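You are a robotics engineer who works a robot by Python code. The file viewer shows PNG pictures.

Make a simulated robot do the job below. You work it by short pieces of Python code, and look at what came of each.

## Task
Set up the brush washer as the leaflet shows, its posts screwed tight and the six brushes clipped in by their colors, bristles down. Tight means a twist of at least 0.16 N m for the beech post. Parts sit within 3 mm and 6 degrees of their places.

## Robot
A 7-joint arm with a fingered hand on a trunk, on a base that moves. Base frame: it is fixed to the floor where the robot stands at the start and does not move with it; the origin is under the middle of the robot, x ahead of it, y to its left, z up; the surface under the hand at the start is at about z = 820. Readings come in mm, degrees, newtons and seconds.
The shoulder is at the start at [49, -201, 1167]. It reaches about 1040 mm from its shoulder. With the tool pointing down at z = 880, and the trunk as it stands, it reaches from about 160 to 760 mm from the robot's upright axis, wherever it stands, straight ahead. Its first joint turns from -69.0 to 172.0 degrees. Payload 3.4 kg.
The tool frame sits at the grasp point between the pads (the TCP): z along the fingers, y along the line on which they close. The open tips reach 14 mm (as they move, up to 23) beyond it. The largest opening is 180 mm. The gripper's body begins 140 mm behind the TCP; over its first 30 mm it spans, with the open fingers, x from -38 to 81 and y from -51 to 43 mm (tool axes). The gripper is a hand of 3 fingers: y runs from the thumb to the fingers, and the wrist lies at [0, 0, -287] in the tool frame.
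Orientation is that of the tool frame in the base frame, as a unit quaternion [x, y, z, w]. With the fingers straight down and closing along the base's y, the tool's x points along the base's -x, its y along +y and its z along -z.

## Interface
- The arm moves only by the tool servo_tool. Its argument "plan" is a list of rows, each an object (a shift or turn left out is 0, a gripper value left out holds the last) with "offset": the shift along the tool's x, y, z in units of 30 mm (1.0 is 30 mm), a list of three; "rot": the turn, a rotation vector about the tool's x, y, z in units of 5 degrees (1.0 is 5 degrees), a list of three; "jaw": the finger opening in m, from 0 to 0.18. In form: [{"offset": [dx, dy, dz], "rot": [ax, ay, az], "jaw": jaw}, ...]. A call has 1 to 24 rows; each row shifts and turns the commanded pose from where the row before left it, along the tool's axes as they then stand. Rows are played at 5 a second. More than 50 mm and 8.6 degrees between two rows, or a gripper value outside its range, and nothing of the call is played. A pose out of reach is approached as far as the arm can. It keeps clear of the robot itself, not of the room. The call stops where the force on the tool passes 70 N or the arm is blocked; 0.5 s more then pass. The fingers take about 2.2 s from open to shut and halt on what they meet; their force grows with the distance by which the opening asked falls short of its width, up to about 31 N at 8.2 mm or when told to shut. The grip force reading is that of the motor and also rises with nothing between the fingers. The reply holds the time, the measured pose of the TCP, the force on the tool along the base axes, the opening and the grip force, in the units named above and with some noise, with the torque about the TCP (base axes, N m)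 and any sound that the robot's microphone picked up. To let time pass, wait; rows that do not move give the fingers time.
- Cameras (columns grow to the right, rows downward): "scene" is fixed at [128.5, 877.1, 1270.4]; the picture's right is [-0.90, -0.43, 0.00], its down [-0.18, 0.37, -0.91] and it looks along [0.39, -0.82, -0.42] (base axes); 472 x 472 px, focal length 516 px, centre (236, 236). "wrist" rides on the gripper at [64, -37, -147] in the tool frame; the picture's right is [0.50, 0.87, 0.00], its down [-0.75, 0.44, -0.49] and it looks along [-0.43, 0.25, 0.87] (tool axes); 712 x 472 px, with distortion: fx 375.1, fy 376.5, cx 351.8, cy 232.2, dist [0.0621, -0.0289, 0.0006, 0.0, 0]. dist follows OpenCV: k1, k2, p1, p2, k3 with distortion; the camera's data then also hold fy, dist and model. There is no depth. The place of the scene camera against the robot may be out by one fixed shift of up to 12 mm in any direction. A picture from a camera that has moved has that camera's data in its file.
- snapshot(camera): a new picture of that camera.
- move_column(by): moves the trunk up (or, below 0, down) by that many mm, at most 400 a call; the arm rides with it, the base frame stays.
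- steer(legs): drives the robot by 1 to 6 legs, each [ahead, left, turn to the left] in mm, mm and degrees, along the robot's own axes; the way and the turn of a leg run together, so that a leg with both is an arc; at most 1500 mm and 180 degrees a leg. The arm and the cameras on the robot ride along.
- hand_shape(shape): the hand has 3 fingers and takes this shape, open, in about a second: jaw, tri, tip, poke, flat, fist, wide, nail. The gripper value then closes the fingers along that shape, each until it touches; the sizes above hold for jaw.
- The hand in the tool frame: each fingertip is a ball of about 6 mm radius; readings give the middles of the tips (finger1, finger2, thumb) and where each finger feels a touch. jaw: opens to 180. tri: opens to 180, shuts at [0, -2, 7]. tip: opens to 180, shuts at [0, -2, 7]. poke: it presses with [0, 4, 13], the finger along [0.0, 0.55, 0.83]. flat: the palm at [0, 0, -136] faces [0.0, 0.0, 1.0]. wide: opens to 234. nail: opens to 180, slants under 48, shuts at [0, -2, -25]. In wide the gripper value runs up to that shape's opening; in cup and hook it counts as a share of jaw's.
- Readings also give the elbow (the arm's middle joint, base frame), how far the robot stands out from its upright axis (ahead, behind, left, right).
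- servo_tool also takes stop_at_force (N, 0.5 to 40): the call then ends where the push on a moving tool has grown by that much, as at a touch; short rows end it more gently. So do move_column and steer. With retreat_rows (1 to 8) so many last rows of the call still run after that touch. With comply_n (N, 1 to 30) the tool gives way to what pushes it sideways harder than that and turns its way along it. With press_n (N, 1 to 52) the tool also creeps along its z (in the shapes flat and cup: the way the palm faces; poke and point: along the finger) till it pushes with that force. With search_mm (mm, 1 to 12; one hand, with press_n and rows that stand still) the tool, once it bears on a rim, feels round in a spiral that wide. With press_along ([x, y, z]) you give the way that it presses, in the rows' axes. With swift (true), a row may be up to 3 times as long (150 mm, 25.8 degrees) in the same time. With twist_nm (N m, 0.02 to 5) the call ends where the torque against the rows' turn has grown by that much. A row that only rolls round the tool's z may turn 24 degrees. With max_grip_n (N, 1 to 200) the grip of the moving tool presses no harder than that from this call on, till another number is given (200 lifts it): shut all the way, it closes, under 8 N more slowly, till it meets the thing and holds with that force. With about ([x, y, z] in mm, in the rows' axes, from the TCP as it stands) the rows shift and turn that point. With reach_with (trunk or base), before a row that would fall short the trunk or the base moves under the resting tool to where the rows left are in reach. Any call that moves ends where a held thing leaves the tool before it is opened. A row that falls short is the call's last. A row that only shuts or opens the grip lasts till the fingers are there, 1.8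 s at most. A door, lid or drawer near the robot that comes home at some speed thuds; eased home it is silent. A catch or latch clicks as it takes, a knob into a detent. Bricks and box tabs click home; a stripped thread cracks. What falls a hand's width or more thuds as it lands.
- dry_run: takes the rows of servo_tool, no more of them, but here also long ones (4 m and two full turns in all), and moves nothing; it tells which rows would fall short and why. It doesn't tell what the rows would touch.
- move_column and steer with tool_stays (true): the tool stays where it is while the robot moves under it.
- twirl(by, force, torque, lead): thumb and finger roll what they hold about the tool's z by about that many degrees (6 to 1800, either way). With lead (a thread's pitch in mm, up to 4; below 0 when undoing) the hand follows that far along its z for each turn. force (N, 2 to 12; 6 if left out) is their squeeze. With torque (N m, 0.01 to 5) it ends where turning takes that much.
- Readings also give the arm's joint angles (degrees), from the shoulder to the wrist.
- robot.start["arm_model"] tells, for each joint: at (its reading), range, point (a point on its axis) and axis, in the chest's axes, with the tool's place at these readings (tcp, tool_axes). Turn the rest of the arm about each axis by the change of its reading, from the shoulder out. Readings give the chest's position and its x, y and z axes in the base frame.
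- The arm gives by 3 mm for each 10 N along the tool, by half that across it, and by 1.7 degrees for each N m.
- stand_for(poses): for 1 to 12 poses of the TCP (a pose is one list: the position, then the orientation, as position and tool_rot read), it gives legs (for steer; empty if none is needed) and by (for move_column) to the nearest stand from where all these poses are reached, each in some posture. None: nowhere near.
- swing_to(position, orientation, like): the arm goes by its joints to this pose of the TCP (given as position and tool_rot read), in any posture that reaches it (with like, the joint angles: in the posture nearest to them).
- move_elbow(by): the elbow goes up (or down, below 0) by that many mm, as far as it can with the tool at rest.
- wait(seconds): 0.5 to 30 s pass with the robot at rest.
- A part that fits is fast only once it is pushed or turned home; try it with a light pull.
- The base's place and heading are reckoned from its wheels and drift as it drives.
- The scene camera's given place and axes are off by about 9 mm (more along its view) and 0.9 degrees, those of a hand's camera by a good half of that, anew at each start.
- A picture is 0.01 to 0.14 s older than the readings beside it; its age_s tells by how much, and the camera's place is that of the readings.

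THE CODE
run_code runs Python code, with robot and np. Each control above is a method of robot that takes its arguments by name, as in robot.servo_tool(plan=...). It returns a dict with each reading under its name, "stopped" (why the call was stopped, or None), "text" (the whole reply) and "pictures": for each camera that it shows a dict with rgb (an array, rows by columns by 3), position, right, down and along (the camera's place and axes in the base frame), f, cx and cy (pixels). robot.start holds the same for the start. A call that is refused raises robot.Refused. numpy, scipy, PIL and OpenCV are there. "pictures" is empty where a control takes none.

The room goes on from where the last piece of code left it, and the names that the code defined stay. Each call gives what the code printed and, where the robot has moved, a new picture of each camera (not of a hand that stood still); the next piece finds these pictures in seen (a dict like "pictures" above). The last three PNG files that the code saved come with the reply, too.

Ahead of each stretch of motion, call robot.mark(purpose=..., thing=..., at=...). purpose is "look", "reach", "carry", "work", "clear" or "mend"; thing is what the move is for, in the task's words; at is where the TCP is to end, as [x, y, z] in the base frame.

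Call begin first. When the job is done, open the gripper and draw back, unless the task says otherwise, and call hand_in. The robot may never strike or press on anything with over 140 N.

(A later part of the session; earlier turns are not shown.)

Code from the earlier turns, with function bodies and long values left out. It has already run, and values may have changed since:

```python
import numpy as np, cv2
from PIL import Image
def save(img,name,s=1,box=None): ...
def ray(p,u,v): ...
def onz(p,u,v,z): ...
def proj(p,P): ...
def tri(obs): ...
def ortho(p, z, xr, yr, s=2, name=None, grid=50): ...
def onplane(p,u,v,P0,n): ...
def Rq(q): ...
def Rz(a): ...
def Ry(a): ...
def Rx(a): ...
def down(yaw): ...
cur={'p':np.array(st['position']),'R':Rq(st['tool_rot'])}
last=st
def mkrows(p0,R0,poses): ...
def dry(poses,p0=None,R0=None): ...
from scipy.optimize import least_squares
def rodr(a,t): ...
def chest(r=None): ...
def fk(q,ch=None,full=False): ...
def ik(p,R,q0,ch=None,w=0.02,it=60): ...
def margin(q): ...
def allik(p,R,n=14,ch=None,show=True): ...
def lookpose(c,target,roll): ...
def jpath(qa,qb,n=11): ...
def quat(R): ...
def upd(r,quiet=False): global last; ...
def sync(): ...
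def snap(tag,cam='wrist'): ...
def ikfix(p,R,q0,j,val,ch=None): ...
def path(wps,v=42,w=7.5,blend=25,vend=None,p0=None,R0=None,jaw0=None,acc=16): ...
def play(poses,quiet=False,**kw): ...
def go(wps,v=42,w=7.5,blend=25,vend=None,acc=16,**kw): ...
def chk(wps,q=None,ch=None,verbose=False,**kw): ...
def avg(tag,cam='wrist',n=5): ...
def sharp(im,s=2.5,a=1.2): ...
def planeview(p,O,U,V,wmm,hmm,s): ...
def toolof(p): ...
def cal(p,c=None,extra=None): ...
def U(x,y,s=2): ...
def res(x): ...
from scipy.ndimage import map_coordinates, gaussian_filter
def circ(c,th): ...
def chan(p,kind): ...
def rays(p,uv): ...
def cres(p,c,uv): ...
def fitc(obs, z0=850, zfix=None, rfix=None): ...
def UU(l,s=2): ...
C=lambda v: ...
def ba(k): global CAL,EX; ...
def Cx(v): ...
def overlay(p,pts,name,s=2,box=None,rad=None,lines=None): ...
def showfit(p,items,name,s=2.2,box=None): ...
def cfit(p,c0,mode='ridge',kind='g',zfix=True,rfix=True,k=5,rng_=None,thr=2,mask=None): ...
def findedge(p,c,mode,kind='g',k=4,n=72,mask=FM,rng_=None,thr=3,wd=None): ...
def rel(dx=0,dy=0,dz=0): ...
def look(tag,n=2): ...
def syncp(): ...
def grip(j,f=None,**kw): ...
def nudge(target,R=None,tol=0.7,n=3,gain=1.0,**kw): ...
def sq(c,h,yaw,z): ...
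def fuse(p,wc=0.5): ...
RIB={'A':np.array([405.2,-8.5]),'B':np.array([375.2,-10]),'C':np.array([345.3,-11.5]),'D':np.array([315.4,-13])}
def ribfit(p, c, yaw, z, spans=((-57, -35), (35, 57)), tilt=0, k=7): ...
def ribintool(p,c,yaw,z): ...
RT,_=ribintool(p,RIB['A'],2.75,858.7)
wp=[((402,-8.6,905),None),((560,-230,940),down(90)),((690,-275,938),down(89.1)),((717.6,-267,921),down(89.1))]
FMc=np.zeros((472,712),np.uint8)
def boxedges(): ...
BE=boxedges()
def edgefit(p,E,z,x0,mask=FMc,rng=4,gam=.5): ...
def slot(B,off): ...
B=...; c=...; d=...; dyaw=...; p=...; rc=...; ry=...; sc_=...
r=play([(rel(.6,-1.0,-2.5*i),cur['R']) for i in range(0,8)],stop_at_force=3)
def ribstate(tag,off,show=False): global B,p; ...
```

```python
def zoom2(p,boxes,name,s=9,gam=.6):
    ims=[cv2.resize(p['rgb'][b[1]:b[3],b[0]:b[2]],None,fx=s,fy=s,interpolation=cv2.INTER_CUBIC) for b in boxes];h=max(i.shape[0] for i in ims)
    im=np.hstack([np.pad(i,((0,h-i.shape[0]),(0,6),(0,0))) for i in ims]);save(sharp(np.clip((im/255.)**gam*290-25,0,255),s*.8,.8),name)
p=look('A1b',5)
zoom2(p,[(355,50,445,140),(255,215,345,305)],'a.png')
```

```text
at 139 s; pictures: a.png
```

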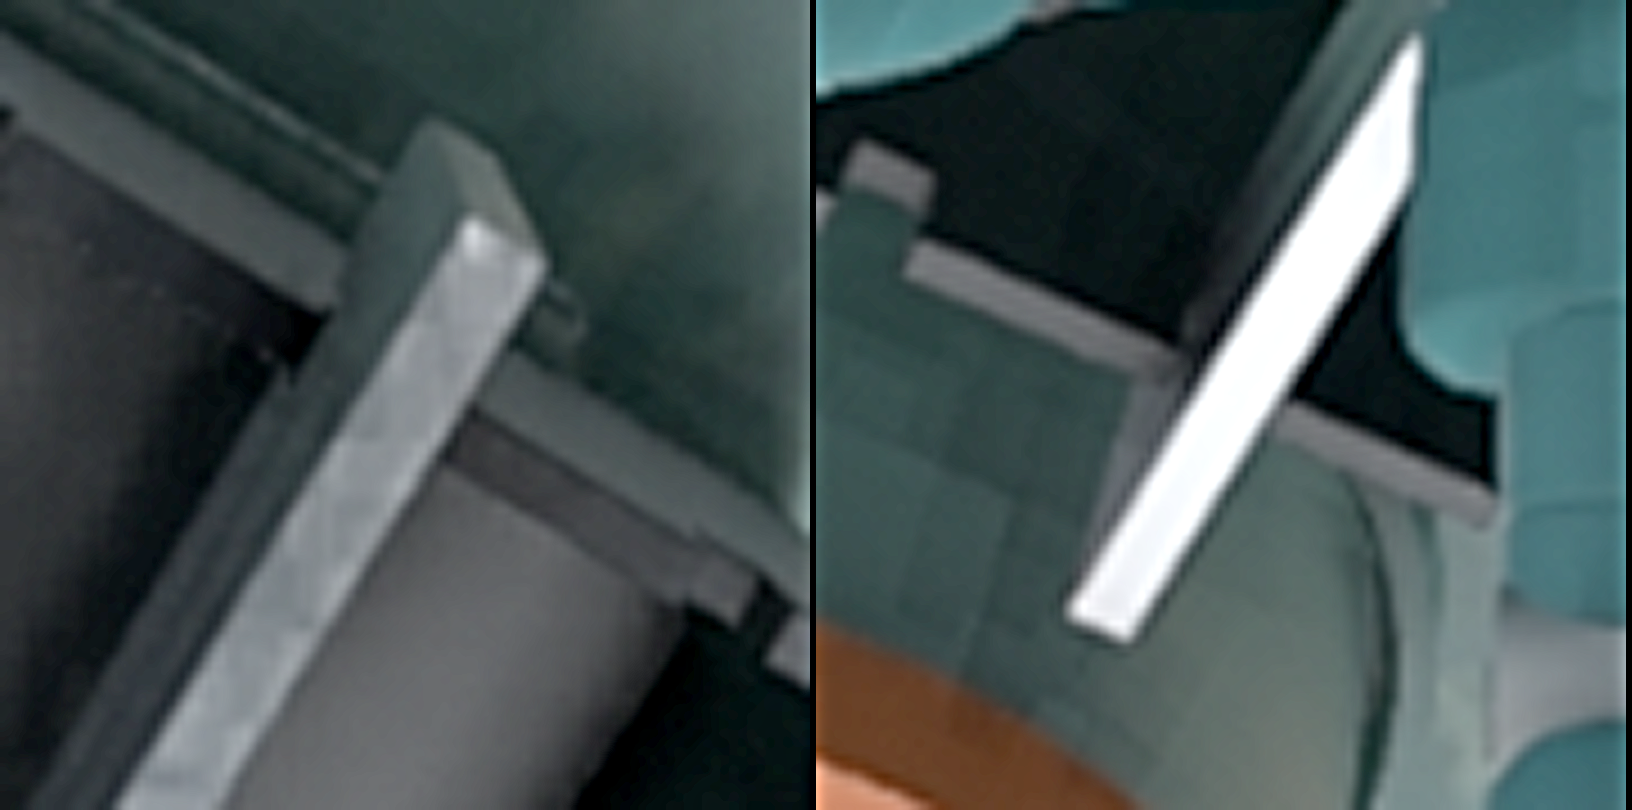

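```python
def ribends(p,uv1,uv2,zg,tg=0.5):
    o,d1=ray(p,*uv1);_,d2=ray(p,*uv2)
    def f(x):
        a,b=o+d1*x[0],o+d2*x[1];return [np.linalg.norm(a-b)-118.3,a[2]*(1-tg)+b[2]*tg-zg]
    x=least_squares(f,[150,200]).x;return o+d1*x[0],o+d2*x[1]
def inbox(P,B): return np.r_[Rz(-B[2])[:2,:2]@(P[:2]-B[:2]),P[2]]
e1,e2=ribends(p,(355+508/9-.5,50+238/9-.5),(255+284/9-.5,215+627/9-.5),p['tp'][2]-2.6)
print(inbox(e1,B),inbox(e2,B))
```

```text
[-10.32 -57.65 905.98] [-10.64  60.43 898.67]
at 139 s; pictures: none, as the robot has not moved
```

```python
R2=Rz(-0.5)@cur['R']
r=play([(rel(-.6,0,0),R2),(rel(-1.2,0,0),R2),(rel(-1.2,0,-1.5),R2),(rel(-1.2,0,-3),R2),(rel(-1.2,0,-4.5),R2),(rel(-1.2,0,-6),R2),(rel(-1.2,0,-7.5),R2)],stop_at_force=4)
ribstate('A2',-11);zoom2(p,[(355,50,445,140),(255,215,345,305)],'a.png')
```

```text
t 140.9 stop stopped in row 7: the force on the tool changed by as much as was asked; the commanded pose now lies on the row's line, as far along as the tool got p [715.1, -265.7, 901.5] F [-0.4, 0.1, 2.0] T [0.04, 0.02, 0.01] open 4.0 gf 8.0 q [95.0, 35.1, -83.4, 52.0, -94.4, 94.5, 19.0]
   touch : [[3.7, -0.7, 7.2], [-3.6, -0.8, 5.8], [0.1, -5.6, 6.4]]
   joints allow a turn about the tool's z of : [150.0, -190.0]
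   stopped in row 7 : the force on the tool changed by as much as was asked; the commanded pose now lies on the row's line, as far along as the tool got
STOPPED stopped in row 7: the force on the tool changed by as much as was asked; the commanded pose now lies on the row's line, as far along as the tool got
box [ 730.28 -266.69   -1.13] ribtop z 898.8 d [ 0.7  -0.78] dyaw -0.06 L 119.5
at 141 s; pictures: scene, wrist, a.png
```

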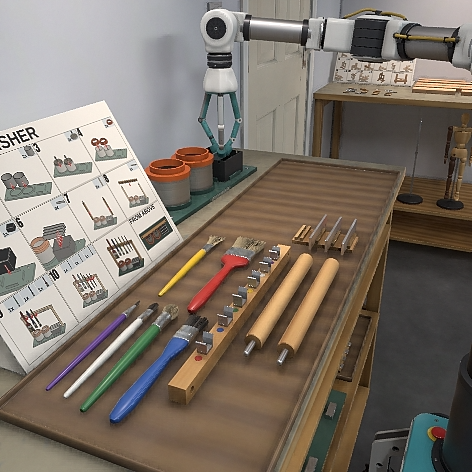

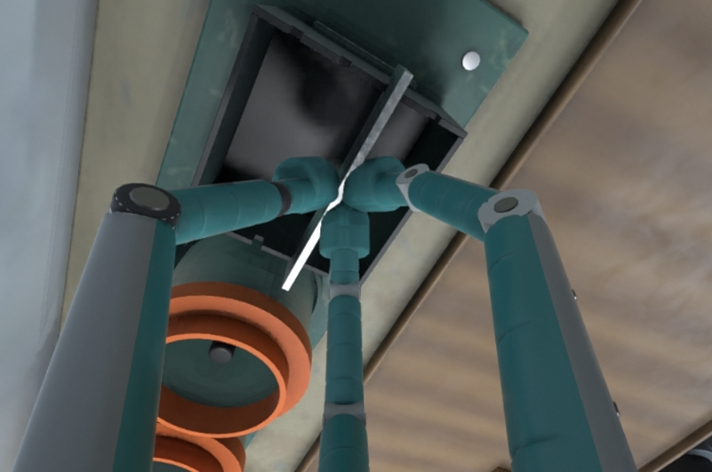

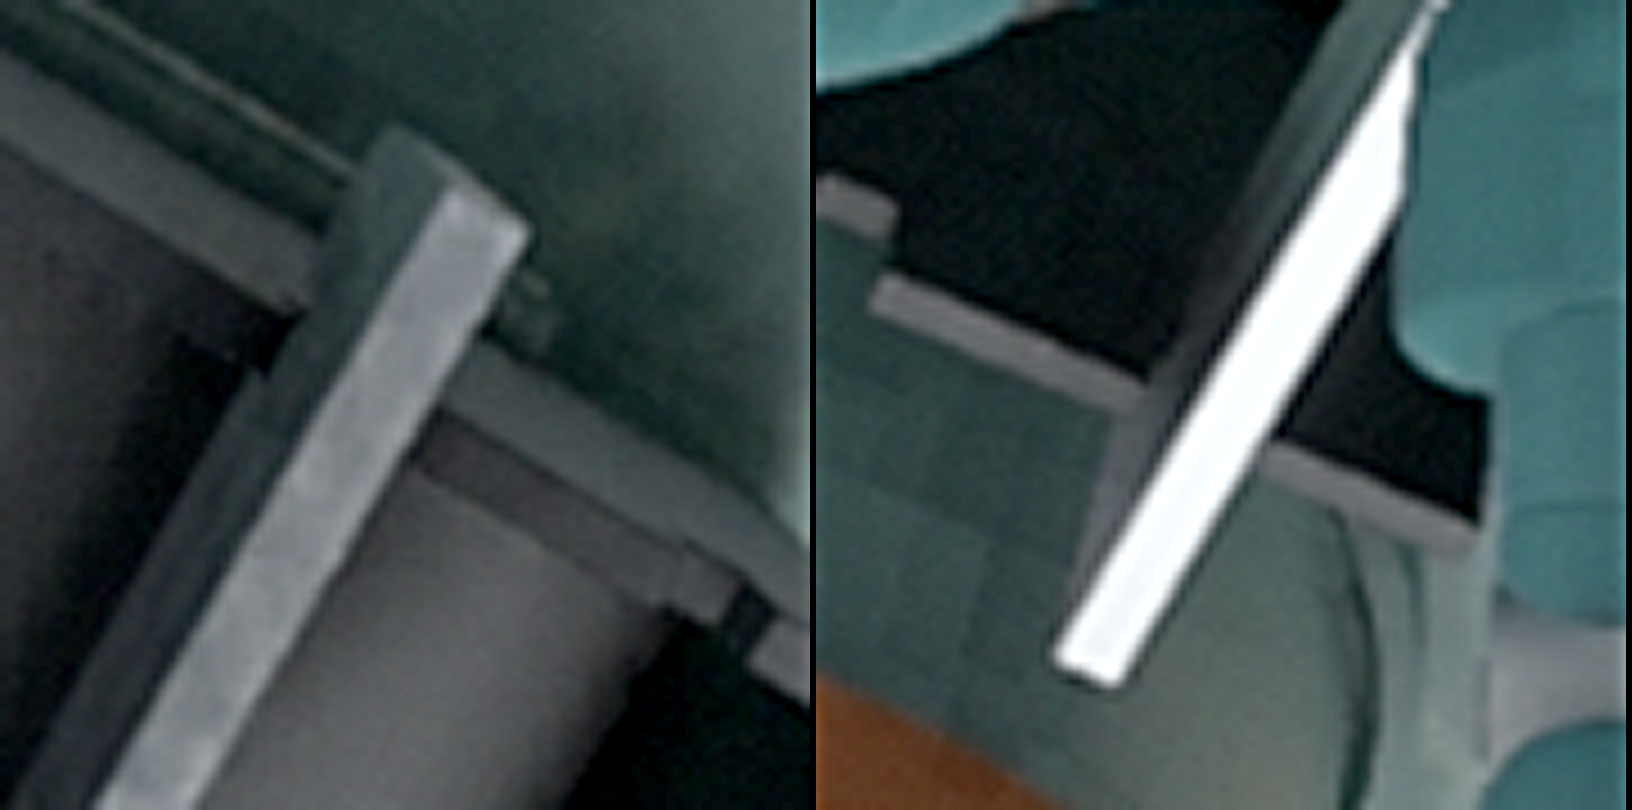

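```python
robot.mark(purpose='work',thing='first rib',at=cur['p'].round().tolist())
r=play([(cur['p'],cur['R'])]*6,press_n=6);print(r['fingertips'])
robot.mark(purpose='clear',thing='first rib',at=[715,-266,925])
r=grip(22)
```

```text
t 142.2 stop None p [715.1, -265.6, 901.0] F [-0.2, -0.4, 6.1] T [0.0, -0.05, 0.0] open 3.8 gf 7.6 q [94.9, 35.1, -83.3, 51.9, -94.4, 94.4, 19.0]
   mean force : [0.21, -0.6, 4.29]
   touch : [[2.6, 0.3, 7.6], [-4.1, -0.7, 6.1], [0.3, -3.9, 6.6]]
   joints allow a turn about the tool's z of : [150.0, -190.0]
  err [0. 0. 0.] [0. 0. 0.] rows 6
[[4.6, 2.6, 7.2], [-5.2, 2.9, 6.5], [0.1, -9.0, 7.2]]
t 144.2 stop None p [716.2, -266.8, 900.4] F [0.2, -0.2, 0.4] T [0.01, -0.03, -0.02] open 21.4 gf 0.1 q [94.9, 35.2, -83.4, 52.0, -94.4, 94.5, 19.0]
   mean force : [-0.1, -0.05, 0.76]
   joints allow a turn about the tool's z of : [150.0, -190.0]
  err [ 1.1 -1.2 -0.6] [-0.08  0.08  0.  ] rows 1
  tips [[15.3, 8.2, 7.0], [-14.3, 7.3, 7.4], [-0.1, -16.3, 7.1]]
at 144 s; pictures: scene, wrist
```

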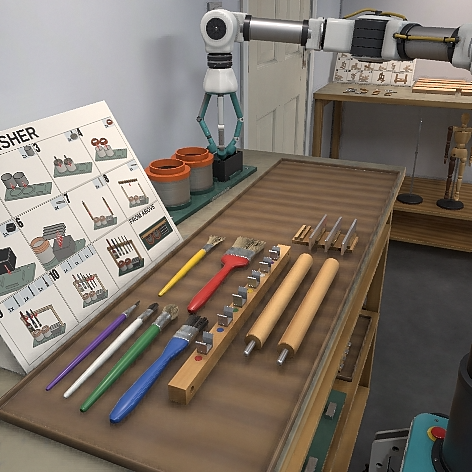

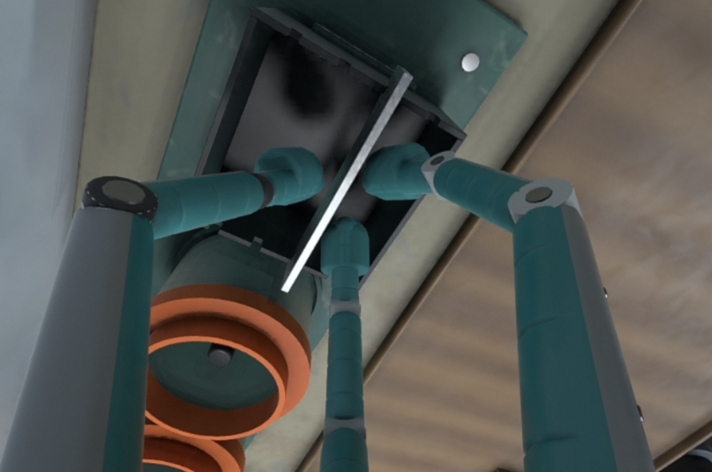

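```python
RIB={'A':np.array([405.2,-8.4]),'B':np.array([375.1,-9.8]),'C':np.array([345.1,-11.3]),'D':np.array([315.0,-12.7])}
def pickrib(k,name,along=0,zg=861.5):
    global p,RT,RD_
    g=RIB[k]+Rz(2.75)[:2,:2]@np.array([-3.0,along])
    robot.mark(purpose='reach',thing=name,at=[g[0],g[1],zg])
    c0=cur['p']
    go([((c0[0],c0[1],935),down(89)),((620,-235,945),down(89)),((g[0]+35,g[1]-25,925),down(92.75)),((g[0],g[1],886),down(92.75))],blend=15)
    p=look('rib'+k,1);rc,ry,L,n=ribfit(p,RIB[k],2.75,858.7,spans=((-57,-35),(42,57)));print(rc,ry,L,n)
    if abs(L-118.3)>1.5: rc=rc+Rz(2.75)[:2,1]*((RIB[k]-rc)@Rz(2.75)[:2,1])
    g=rc+Rz(2.75)[:2,:2]@np.array([-3.0,along]);cur['p']=p['tp'].copy()
    r=go([((g[0],g[1],879),None),((g[0],g[1],zg),None)],v=6,acc=6,blend=2,stop_at_force=4)
    if r['stopped']: return False
    r=grip(0,8)
    p=look('rib held',1);c2,y2,L,n=ribfit(p,rc,2.75,858.7);RT=p['Rt'].T@(np.r_[c2,858.7]-p['tp']);print('in tool',RT,y2,L)
    return r['gripper_force']>5
def hoverrib(off,name,z=918):
    s=slot(np.array([731,-266.6,-1.2]),off);R=down(88.8);t=np.r_[s,0]-R@RT
    robot.mark(purpose='carry',thing=name,at=[t[0],t[1],898.5+RT[2]])
    c0=cur['p']
    go([((c0[0],c0[1],905),None),((560,-230,945),down(90)),((t[0]-25,t[1]-8,945),R),((t[0],t[1]-.5,z),R)],blend=15,vend=5)
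    return ribstate('hover',off)
if pickrib('B','second rib'): d,dy=hoverrib(33,'second rib')
```

```text
t 147.4 stop None p [371.7, -9.4, 879.2] F [0.1, -0.2, 0.1] T [-0.01, -0.05, 0.01] open 21.3 gf 0.1 q [90.7, 28.8, -84.4, 118.8, -92.4, 95.3, 87.0]
   joints allow a turn about the tool's z of : [80.0, -250.0]
  err [-0.4   0.54 -6.8 ] [-0.24 -0.09 -0.16] rows 14
[374.83 -10.46] 2.69 118.4 19
t 148.7 stop None p [372.7, -11.3, 862.5] F [0.6, -0.4, 0.2] T [-0.03, 0.0, 0.02] open 21.3 gf 0.1 q [89.2, 29.3, -85.5, 118.9, -94.4, 94.2, 86.5]
   joints allow a turn about the tool's z of : [90.0, -250.0]
  err [ 0.87 -0.69  1.  ] [-0.24 -0.09 -0.07] rows 4
t 149.9 stop None p [372.8, -11.4, 862.5] F [-0.5, -0.3, 0.1] T [0.01, 0.0, 0.0] open 4.8 gf 6.8 q [89.2, 29.3, -85.5, 118.9, -94.4, 94.2, 86.5]
   mean force : [0.11, 0.09, 0.03]
   touch : [[4.6, -0.9, 7.8], [-5.8, 0.6, 7.0], [-0.2, -5.3, 6.7]]
   joints allow a turn about the tool's z of : [90.0, -250.0]
  err [ 0.97 -0.79  1.  ] [-0.24 -0.09 -0.07] rows 1
  tips [[5.0, 4.1, 7.7], [-8.0, 4.7, 6.0], [0.3, -9.8, 7.2]]
in tool [-1.57 -3.31  4.05] 2.74 118.5
t 153.7 stop None p [763.6, -270.2, 924.6] F [0.3, 0.1, -0.2] T [0.02, 0.0, 0.0] open 4.5 gf 8.3 q [97.8, 25.5, -82.9, 32.5, -96.5, 95.8, 8.0]
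   touch : [[2.6, -1.0, 6.4], [-2.9, -0.3, 6.4], [-0.3, -6.4, 7.1]]
   joints allow a turn about the tool's z of : [160.0, -170.0]
  err [ 2.95 -0.9   6.6 ] [-0.49  0.01 -0.1 ] rows 16
box [ 730.61 -267.63   -1.07] ribtop z 920.0 d [-2.44  0.92] dyaw -0.67 L 118.7
at 154 s; pictures: scene, wrist
```

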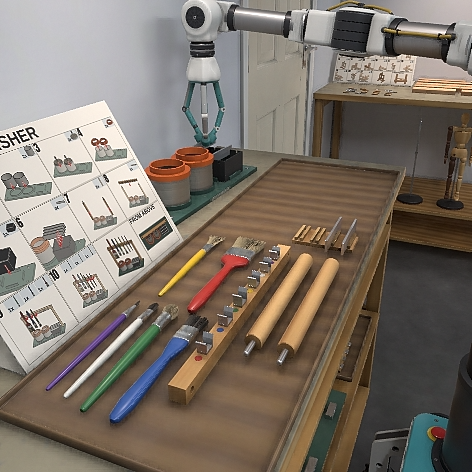

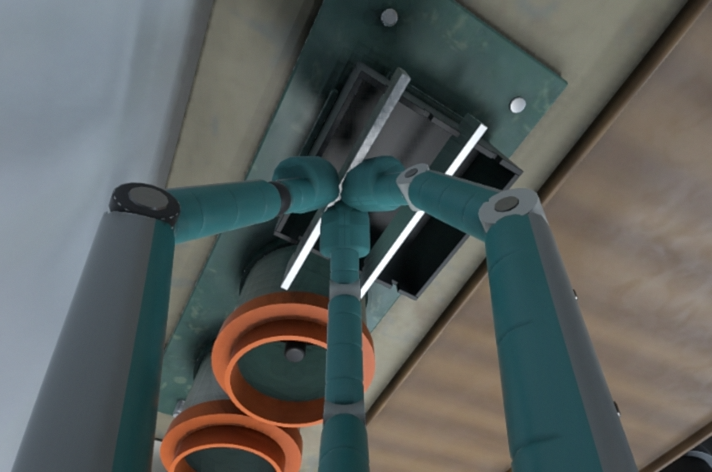

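```python
R2=Rz(dy)@cur['R']
play([(rel(d[0],d[1],-4),R2),(rel(d[0],d[1],-8),R2),(rel(d[0],d[1],-8),R2)])
d,dy=ribstate('B1',33)
if np.abs(d).max()<2.5:
    R2=Rz(dy)@cur['R']
    r=play([(rel(d[0]*.9,d[1]*.9,-2.5*i),R2) for i in range(0,9)],stop_at_force=3.5);print(r['fingertips'])
    ribstate('B2',33);zoom2(p,[(345,50,435,140),(255,215,345,305)],'a.png')
```

```text
t 154.5 stop None p [759.9, -268.9, 915.3] F [0.4, 0.3, -0.3] T [0.0, -0.02, 0.0] open 4.5 gf 8.3 q [97.0, 26.1, -82.9, 34.0, -96.5, 95.2, 9.3]
   touch : [[3.7, 0.2, 7.6], [-3.3, 0.0, 5.4], [-0.1, -5.2, 7.4]]
   joints allow a turn about the tool's z of : [160.0, -180.0]
  err [ 1.69 -0.53  5.3 ] [-0.65  0.01  0.25] rows 3
box [ 731.26 -268.06   -1.12] ribtop z 911.2 d [-0.22  0.09] dyaw -0.12 L 118.4
t 156.2 stop stopped in row 6: the force on the tool changed by as much as was asked; the commanded pose now lies on the row's line, as far along as the tool got p [759.6, -267.7, 910.1] F [0.5, 0.1, 2.2] T [0.01, -0.03, 0.01] open 4.3 gf 7.8 q [96.5, 26.5, -82.9, 34.6, -96.5, 94.8, 9.7]
   touch : [[2.5, -1.1, 7.5], [-2.7, -0.5, 6.0], [0.2, -5.8, 6.5]]
   joints allow a turn about the tool's z of : [160.0, -180.0]
   stopped in row 6 : the force on the tool changed by as much as was asked; the commanded pose now lies on the row's line, as far along as the tool got
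STOPPED stopped in row 6: the force on the tool changed by as much as was asked; the commanded pose now lies on the row's line, as far along as the tool got
[[4.0, 2.4, 7.1], [-4.8, 2.4, 6.2], [0.4, -10.3, 6.9]]
box [ 730.95 -266.7    -1.13] ribtop z 905.3 d [ 0.6  -0.95] dyaw -0.47 L 119.7
at 156 s; pictures: scene, wrist, a.png
```

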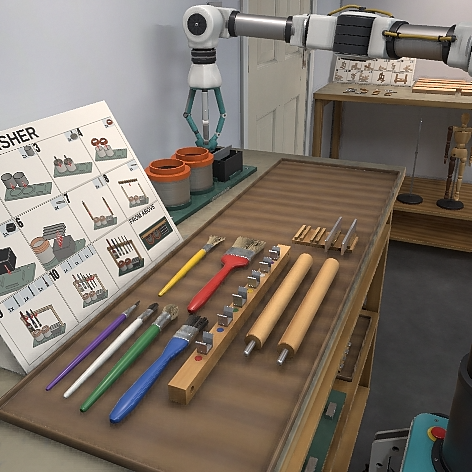

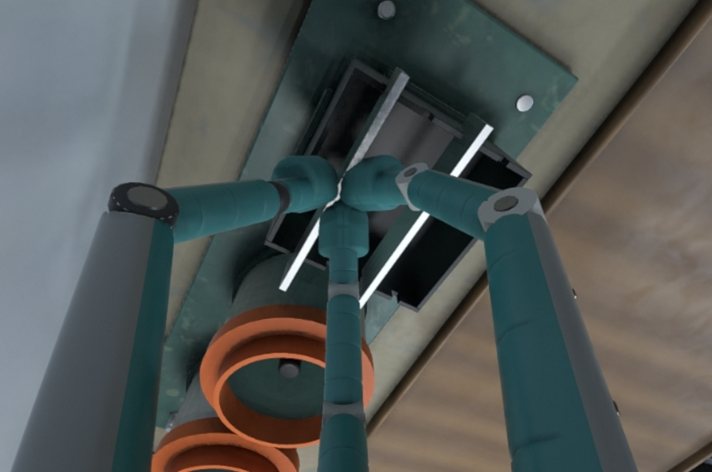

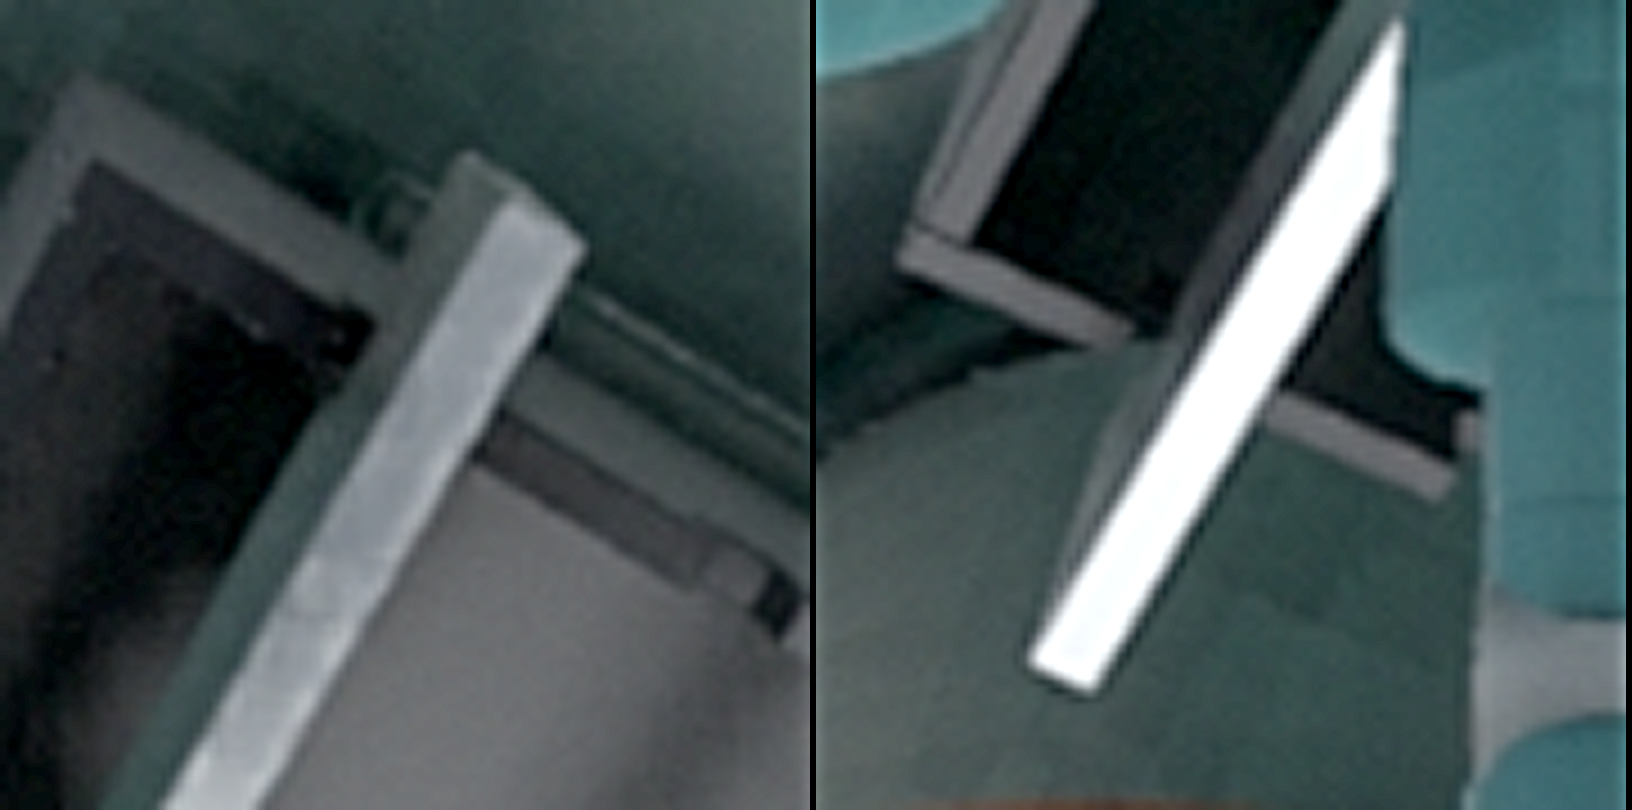

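```python
Z=lambda x,y,o,s=9:(o[0]+x/s-.5,o[1]+y/s-.5)
p=look('B2b',4)
for zg in (905.3,906.3):
    e1,e2=ribends(p,Z(548,222,(345,50)),Z(1063-816,677,(255,215)),zg);print(inbox(e1,B),inbox(e2,B))
    print('top corner',inbox(onz(p,*Z(510,200,(345,50)),e1[2]),B),'bottom corner',inbox(onz(p,*Z(470,150,(345,50)),e1[2]-22),B))
    print('+y bottom corner',inbox(onz(p,*Z(1085-816,480,(255,215)),e2[2]-22),B))
print('A',ribfit(p,slot(B,-11),B[2],898.5),slot(B,-11))
zoom2(p,[(345,50,435,140),(255,215,345,305)],'a.png')
```

```text
[ 32.46 -58.63 903.8 ] [ 32.05  59.63 906.8 ]
top corner [ 34.4  -58.56 903.8 ] bottom corner [ 33.61 -58.84 881.8 ]
+y bottom corner [ 33.14  61.81 884.8 ]
[ 32.82 -58.69 905.77] [ 32.06  59.6  906.83]
top corner [ 34.74 -58.62 905.77] bottom corner [ 33.91 -58.89 883.77]
+y bottom corner [ 33.15  61.79 884.83]
A (array([ 718.85, -268.66]), np.float64(-1.09), np.float64(113.7), 21) [ 719.96 -266.48]
at 156 s; pictures: a.png
```

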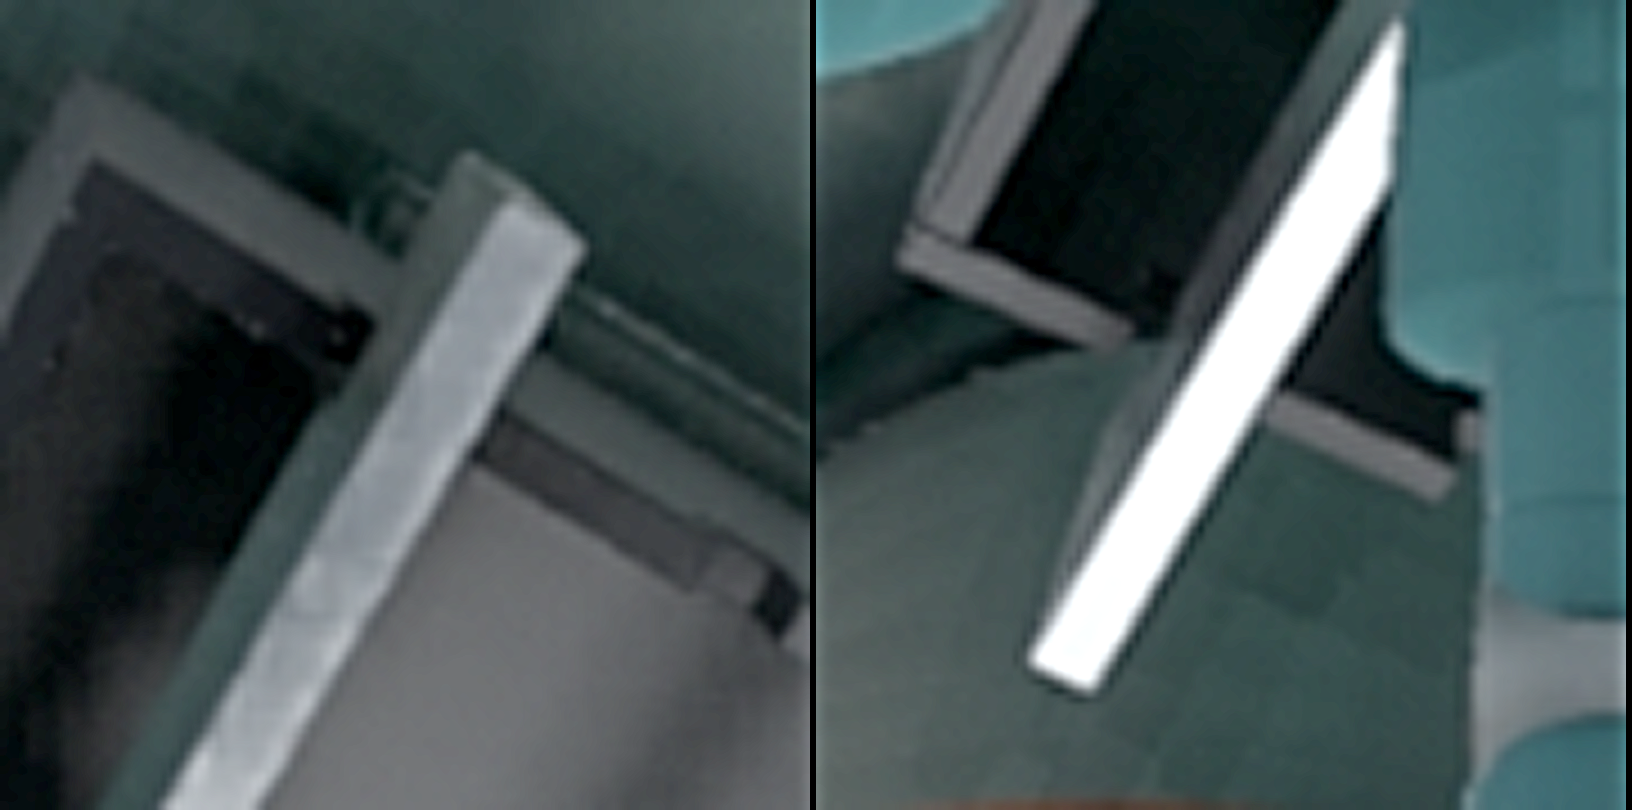

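```python
R2=Rz(-.2)@cur['R']
r=play([(rel(.8,-.2,1),R2),(rel(1.6,-.4,1),R2)]+[(rel(1.6,-.4,-2*i),R2) for i in range(0,7)],stop_at_force=3.5);print(r['fingertips'])
ribstate('B3',33);zoom2(p,[(345,50,435,140),(255,215,345,305)],'a.png')
```

```text
t 158.6 stop stopped in row 9: the force on the tool changed by as much as was asked; the commanded pose now lies on the row's line, as far along as the tool got p [760.8, -268.6, 903.3] F [-0.8, -0.6, 1.9] T [0.0, 0.02, 0.03] open 4.6 gf 8.1 q [96.0, 26.0, -82.9, 33.5, -96.5, 94.2, 9.5]
   touch : [[2.8, -0.8, 7.2], [-1.9, -0.7, 6.3], [0.3, -6.1, 7.3]]
   joints allow a turn about the tool's z of : [160.0, -180.0]
   stopped in row 9 : the force on the tool changed by as much as was asked; the commanded pose now lies on the row's line, as far along as the tool got
STOPPED stopped in row 9: the force on the tool changed by as much as was asked; the commanded pose now lies on the row's line, as far along as the tool got
[[3.9, 2.2, 5.8], [-4.8, 2.4, 6.2], [0.4, -10.3, 6.9]]
box [ 731.3  -267.18   -1.16] ribtop z 898.4 d [-1.11 -0.22] dyaw 0.05 L 119.8
at 159 s; pictures: scene, wrist, a.png
```

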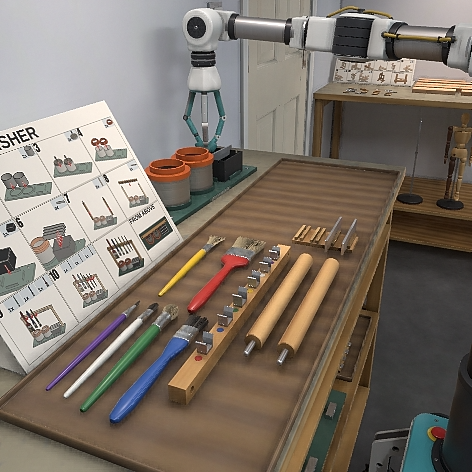

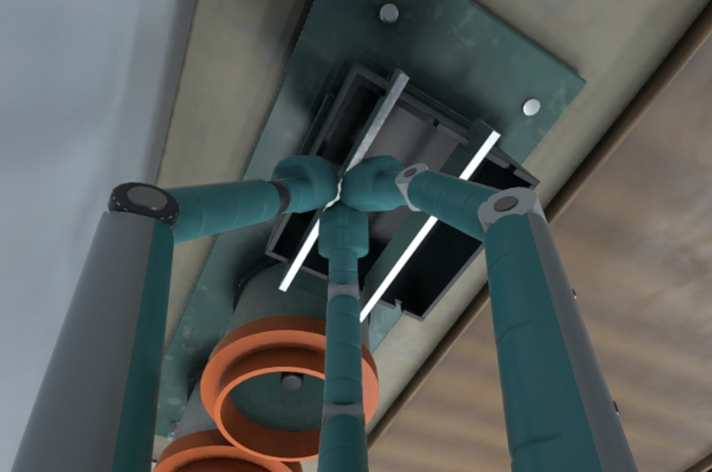

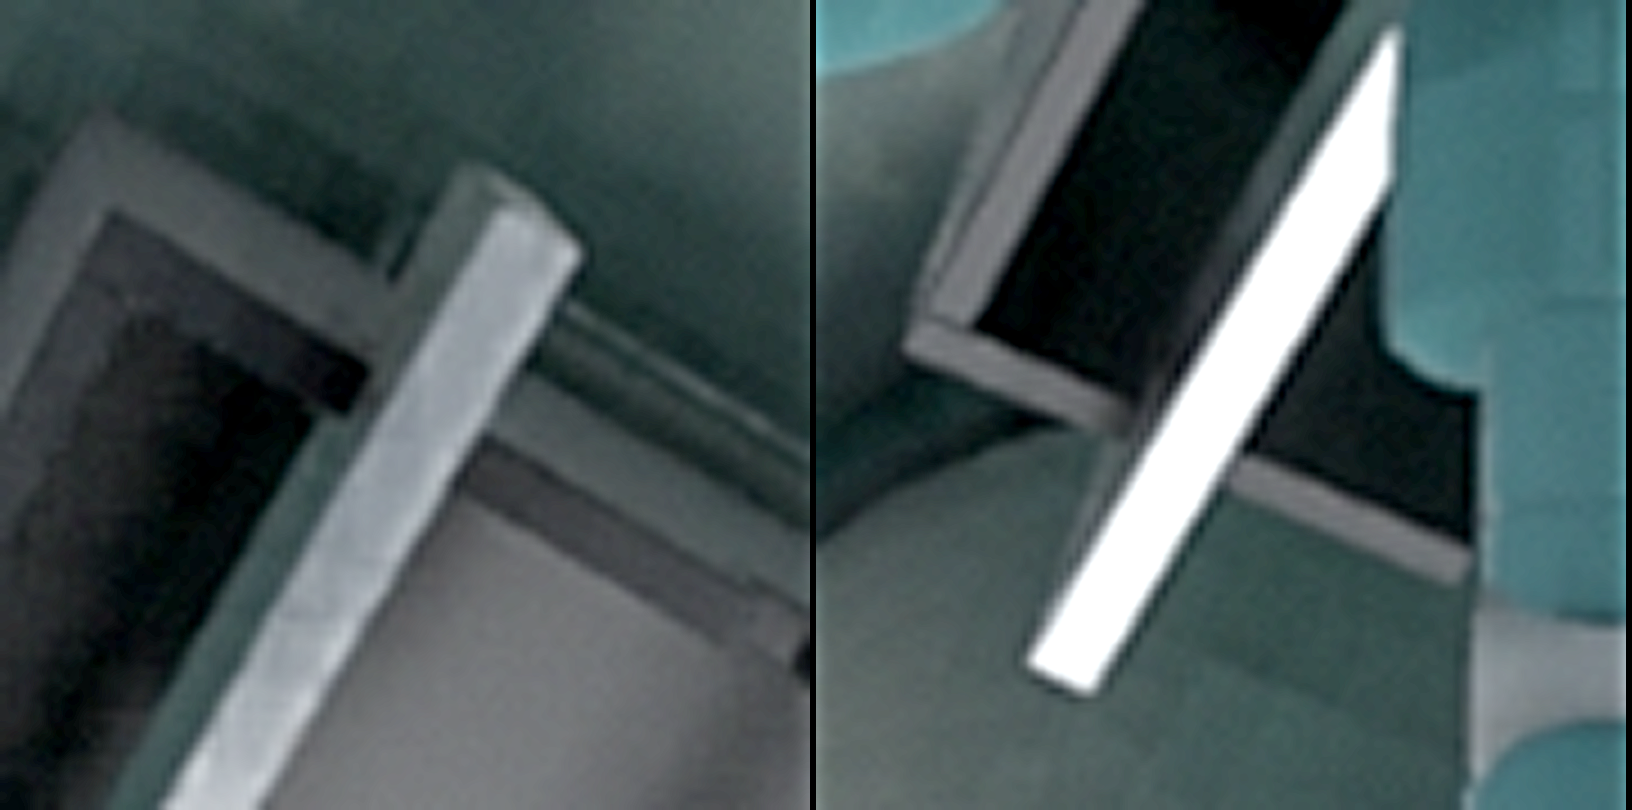

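```python
robot.mark(purpose='clear',thing='second rib',at=[760,-268,935])
r=grip(21)
if pickrib('C','third rib'): d,dy=hoverrib(-33,'third rib',z=920)
```

```text
t 159.8 stop None p [760.8, -268.7, 902.2] F [-0.7, 0.5, -0.1] T [0.0, -0.01, -0.01] open 20.9 gf 0.0 q [96.0, 26.1, -82.9, 33.7, -96.5, 94.2, 9.6]
   mean force : [-0.02, -0.05, 0.65]
   joints allow a turn about the tool's z of : [160.0, -180.0]
  err [ 0.  -0.1 -1.1] [0. 0. 0.] rows 1
  tips [[14.7, 8.6, 6.7], [-14.1, 7.5, 6.6], [-0.2, -17.2, 6.7]]
t 163.6 stop None p [343.1, -10.2, 886.8] F [-0.6, -0.1, -0.1] T [0.0, -0.01, -0.01] open 21.1 gf 0.0 q [91.0, 28.5, -83.4, 123.8, -91.3, 96.0, 92.2]
   joints allow a turn about the tool's z of : [80.0, -260.0]
  err [1.   1.24 0.8 ] [ 0.   -0.16  0.09] rows 16
[345.59 -10.43] 2.78 118.9 19
t 165.2 stop None p [340.8, -12.7, 861.4] F [0.2, 0.0, 0.0] T [-0.03, 0.0, 0.0] open 21.1 gf 0.1 q [89.2, 29.1, -85.9, 124.0, -94.3, 94.1, 91.7]
   joints allow a turn about the tool's z of : [80.0, -260.0]
  err [-1.79 -2.13 -0.1 ] [ 0.   -0.16  0.09] rows 5
t 166.6 stop None p [341.3, -12.6, 861.4] F [-0.9, 0.2, 0.8] T [-0.03, 0.0, 0.01] open 5.8 gf 7.3 q [89.2, 29.1, -85.9, 124.0, -94.3, 94.0, 91.7]
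   mean force : [-0.01, -0.03, 0.25]
   touch : [[1.5, 1.2, 6.5], None, [0.1, -6.4, 7.4]]
   joints allow a turn about the tool's z of : [80.0, -260.0]
  err [-1.29 -2.03 -0.1 ] [ 0.   -0.16  0.09] rows 1
  tips [[3.3, 2.9, 7.2], [-6.8, 3.7, 7.0], [0.3, -9.4, 7.0]]
in tool [-1.39 -3.81  2.93] 3.42 118.4
t 170.1 stop None p [695.0, -270.0, 916.0] F [-0.9, 0.5, 0.2] T [-0.03, 0.0, 0.0] open 4.9 gf 8.4 q [94.7, 38.6, -80.5, 58.7, -95.5, 97.2, 20.7]
   touch : [None, None, [0.0, -5.1, 7.3]]
   joints allow a turn about the tool's z of : [150.0, -190.0]
  err [ 0.83 -2.28 -4.  ] [0.08 0.08 0.23] rows 15
box [ 731.1  -266.8    -1.13] ribtop z 914.0 d [0.03 2.69] dyaw -0.26 L 118.7
at 170 s; pictures: scene, wrist
```

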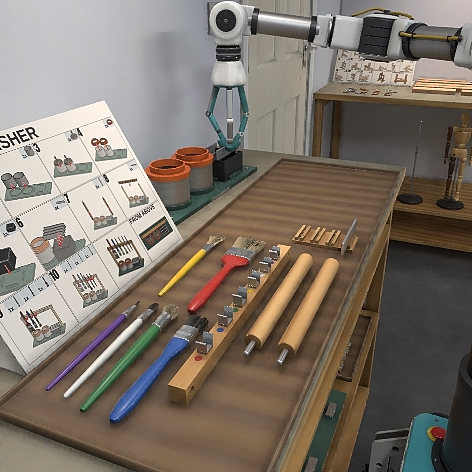

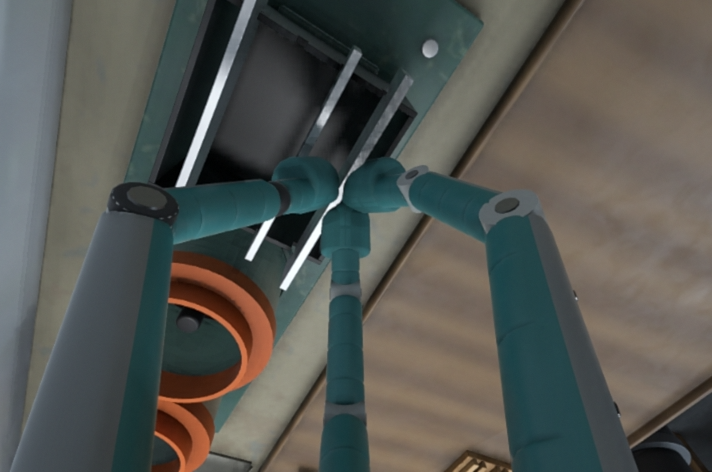

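```python
p=look('C0',4);print(last['fingertips'])
def ribmodel(c,yaw,z,roll=0):
    R=Rz(yaw)@Ry(roll);f=lambda x,y,h:np.r_[c,z]+R@np.array([x,y,-h])
    return [[f(2,-59.1,0),f(2,-59.1,22),f(2,-51,22),f(2,-51,16),f(2,-46.3,16),f(2,-46.3,22),f(2,46.3,22),f(2,46.3,16),f(2,51,16),f(2,51,22),f(2,59.1,22),f(2,59.1,0)],[f(2,-59.1,22),f(-2,-59.1,22),f(-2,-59.1,0)]]
def showrib(p,name='a.png'):
    c=p['tp']+p['Rt']@RT;rc,ry,L,_=ribfit(p,c,-1.3,c[2]);q=dict(p);q['rgb']=np.clip((p['rgb']/255.)**.6*290-25,0,255).astype(np.uint8)
    overlay(q,[],'t1.png',9,(345,50,435,140),lines=ribmodel(rc,ry,c[2]));overlay(q,[],'t2.png',9,(255,215,345,305),lines=ribmodel(rc,ry,c[2]))
    save(np.hstack([np.array(Image.open('t1.png')),np.array(Image.open('t2.png'))]),name)
    import os;os.remove('t1.png');os.remove('t2.png')
showrib(p)
```

```text
[[3.8, 2.4, 6.2], [-5.1, 2.6, 5.4], [-1.0, -9.2, 7.1]]
at 170 s; pictures: a.png
```

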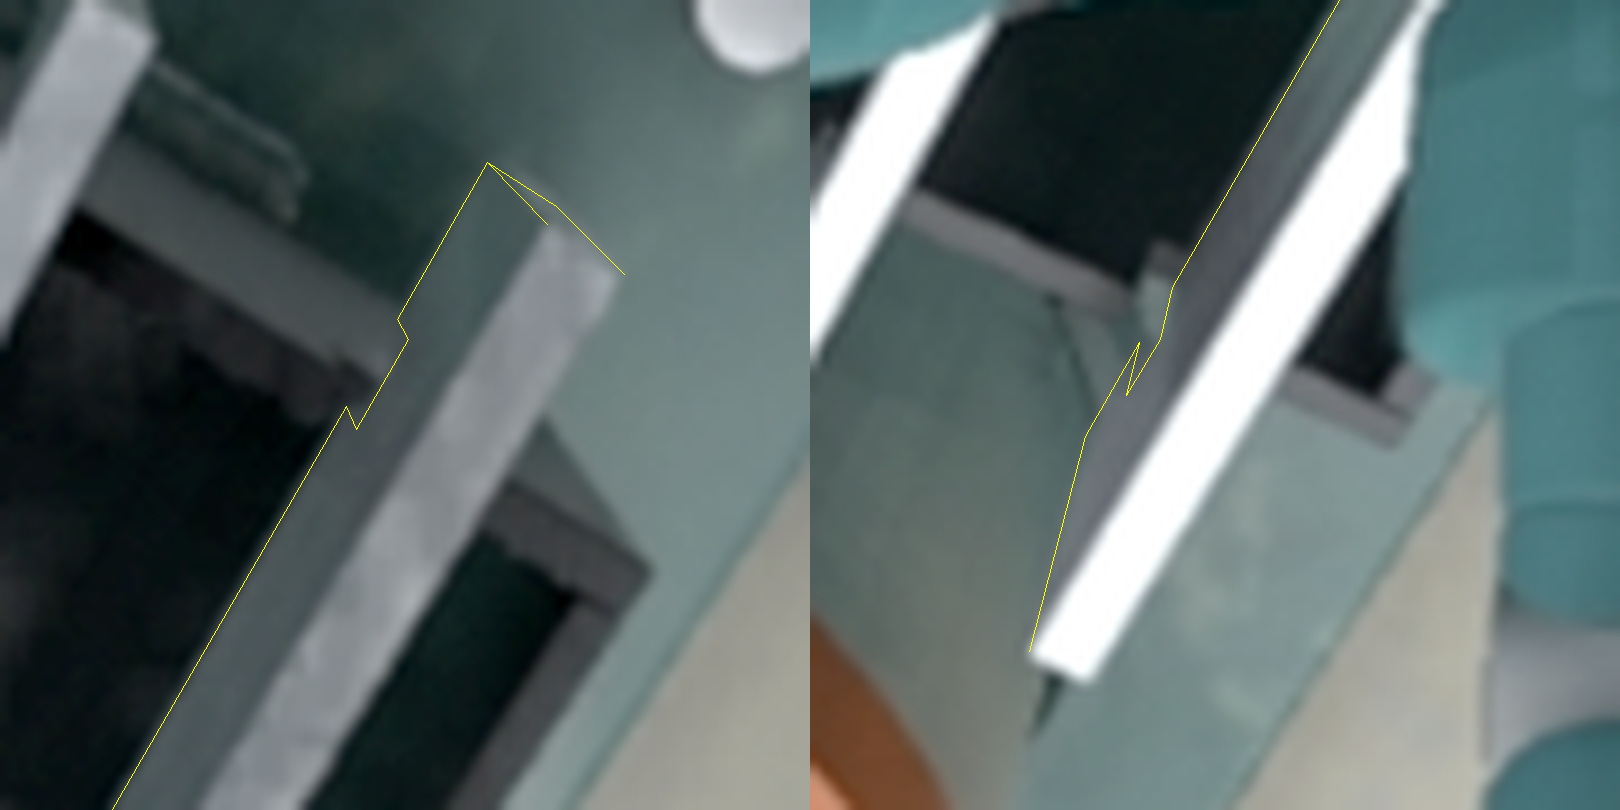

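```python
R2=Rz(dy)@cur['R']
play([(rel(d[0],d[1]*.85,-1.5),R2),(rel(d[0],d[1]*.85,-2.5),R2)])
d,dy=ribstate('C1',-33)
if np.abs(d).max()<2.5:
    R2=Rz(dy)@cur['R']
    r=play([(rel(d[0]*.9,d[1]*.9,-2.5*i),R2) for i in range(0,9)],stop_at_force=3);print(r['fingertips'])
    ribstate('C2',-33);showrib(p)
```

```text
t 170.7 stop None p [695.0, -267.2, 916.1] F [0.1, -1.3, 0.4] T [-0.04, -0.04, 0.01] open 4.9 gf 8.0 q [94.6, 38.6, -80.5, 59.0, -95.5, 97.0, 21.5]
   touch : [None, None, [0.6, -5.2, 7.2]]
   joints allow a turn about the tool's z of : [150.0, -190.0]
  err [ 0.8  -1.77 -1.4 ] [ 0.16 -0.    0.  ] rows 2
box [ 732.53 -266.56   -1.49] ribtop z 913.1 d [0.71 0.64] dyaw -0.04 L 118.8
t 172.8 stop stopped in row 8: the force on the tool changed by as much as was asked; the commanded pose now lies on the row's line, as far along as the tool got p [693.6, -266.8, 906.5] F [-0.7, 0.5, 0.4] T [0.0, -0.02, -0.01] open 5.0 gf 7.5 q [93.6, 38.7, -80.6, 59.3, -95.7, 96.1, 21.7]
   touch : [None, None, [-0.5, -4.6, 6.5]]
   joints allow a turn about the tool's z of : [150.0, -190.0]
   stopped in row 8 : the force on the tool changed by as much as was asked; the commanded pose now lies on the row's line, as far along as the tool got
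STOPPED stopped in row 8: the force on the tool changed by as much as was asked; the commanded pose now lies on the row's line, as far along as the tool got
[[3.8, 2.4, 6.2], [-5.1, 2.6, 5.4], [-1.0, -9.2, 7.1]]
box [ 731.15 -266.65   -1.39] ribtop z 902.6 d [ 1.35 -0.11] dyaw 0.8 L 115.5
at 173 s; pictures: scene, wrist, a.png
```

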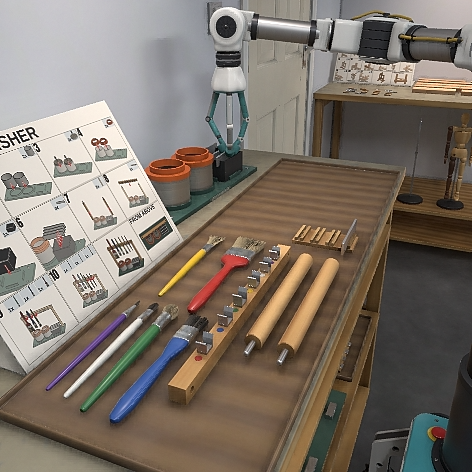

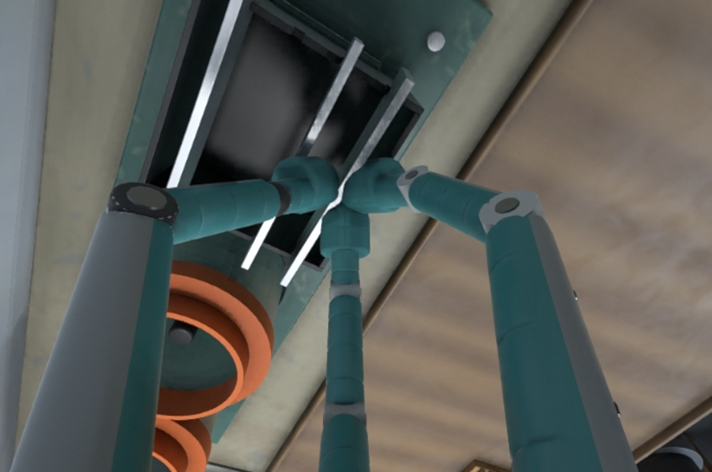

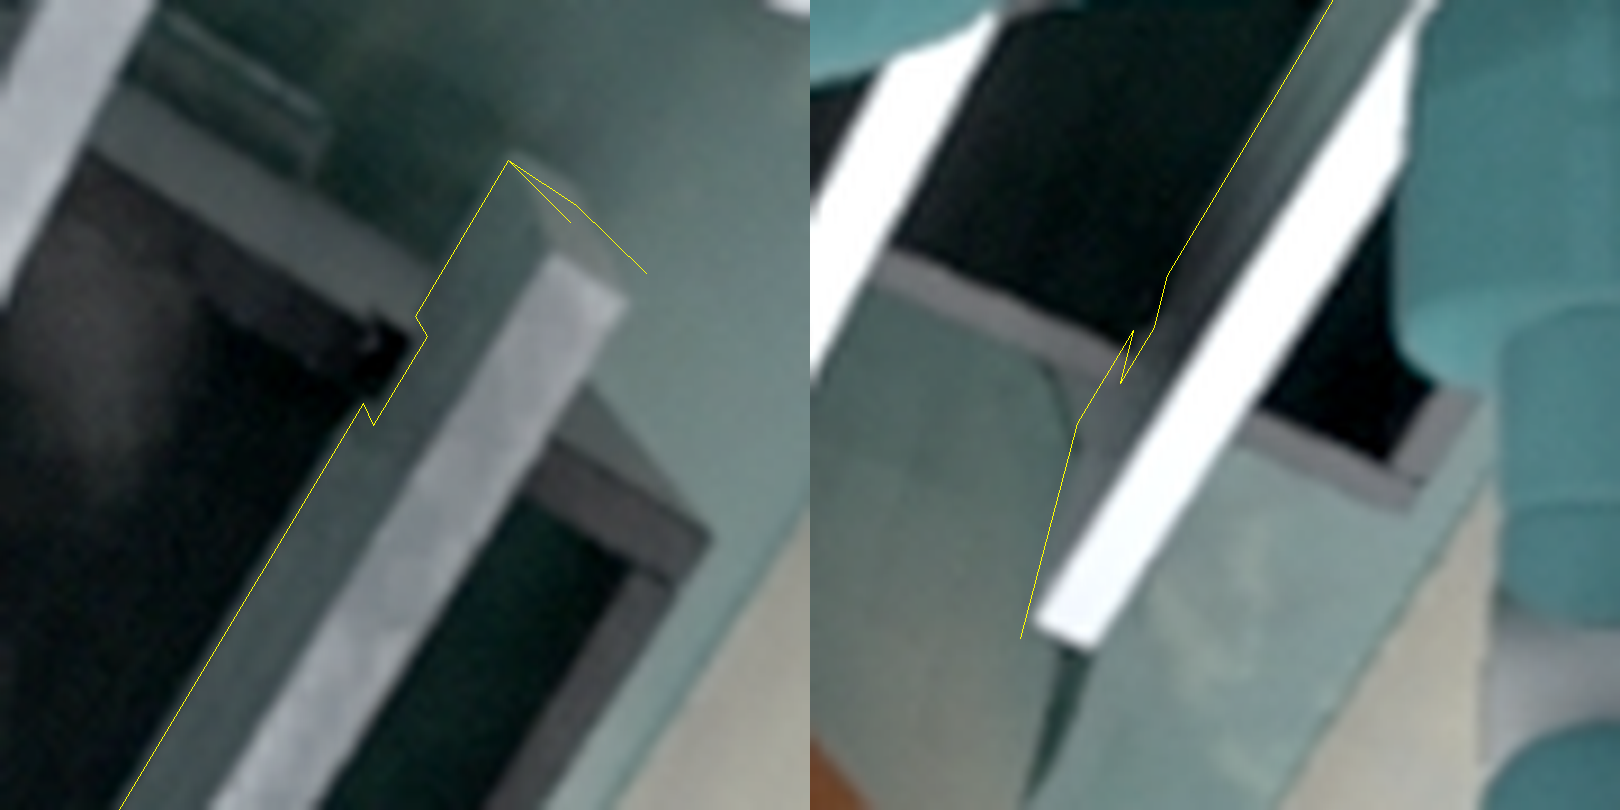

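```python
R2=Rz(.5)@cur['R']
r=play([(rel(.8,0,.5),R2),(rel(1.5,0,.5),R2)]+[(rel(1.5,0,-1.5*i),R2) for i in range(0,7)],stop_at_force=3.5);print(r['fingertips'])
ribstate('C3',-33);showrib(p)
```

```text
t 175.0 stop stopped in row 8: the force on the tool changed by as much as was asked; the commanded pose now lies on the row's line, as far along as the tool got p [695.0, -266.6, 902.2] F [-2.0, 1.0, 2.2] T [-0.01, 0.02, -0.01] open 4.9 gf 7.9 q [93.4, 38.2, -80.6, 58.4, -95.8, 95.8, 20.7]
   touch : [None, None, [-0.1, -4.9, 5.8]]
   joints allow a turn about the tool's z of : [150.0, -190.0]
   stopped in row 8 : the force on the tool changed by as much as was asked; the commanded pose now lies on the row's line, as far along as the tool got
STOPPED stopped in row 8: the force on the tool changed by as much as was asked; the commanded pose now lies on the row's line, as far along as the tool got
[[3.8, 2.4, 6.2], [-5.1, 2.6, 5.4], [-1.0, -9.2, 7.1]]
box [ 731.19 -266.88   -1.31] ribtop z 898.1 d [-0.44 -0.98] dyaw -0.18 L 119.7
at 175 s; pictures: scene, wrist, a.png
```

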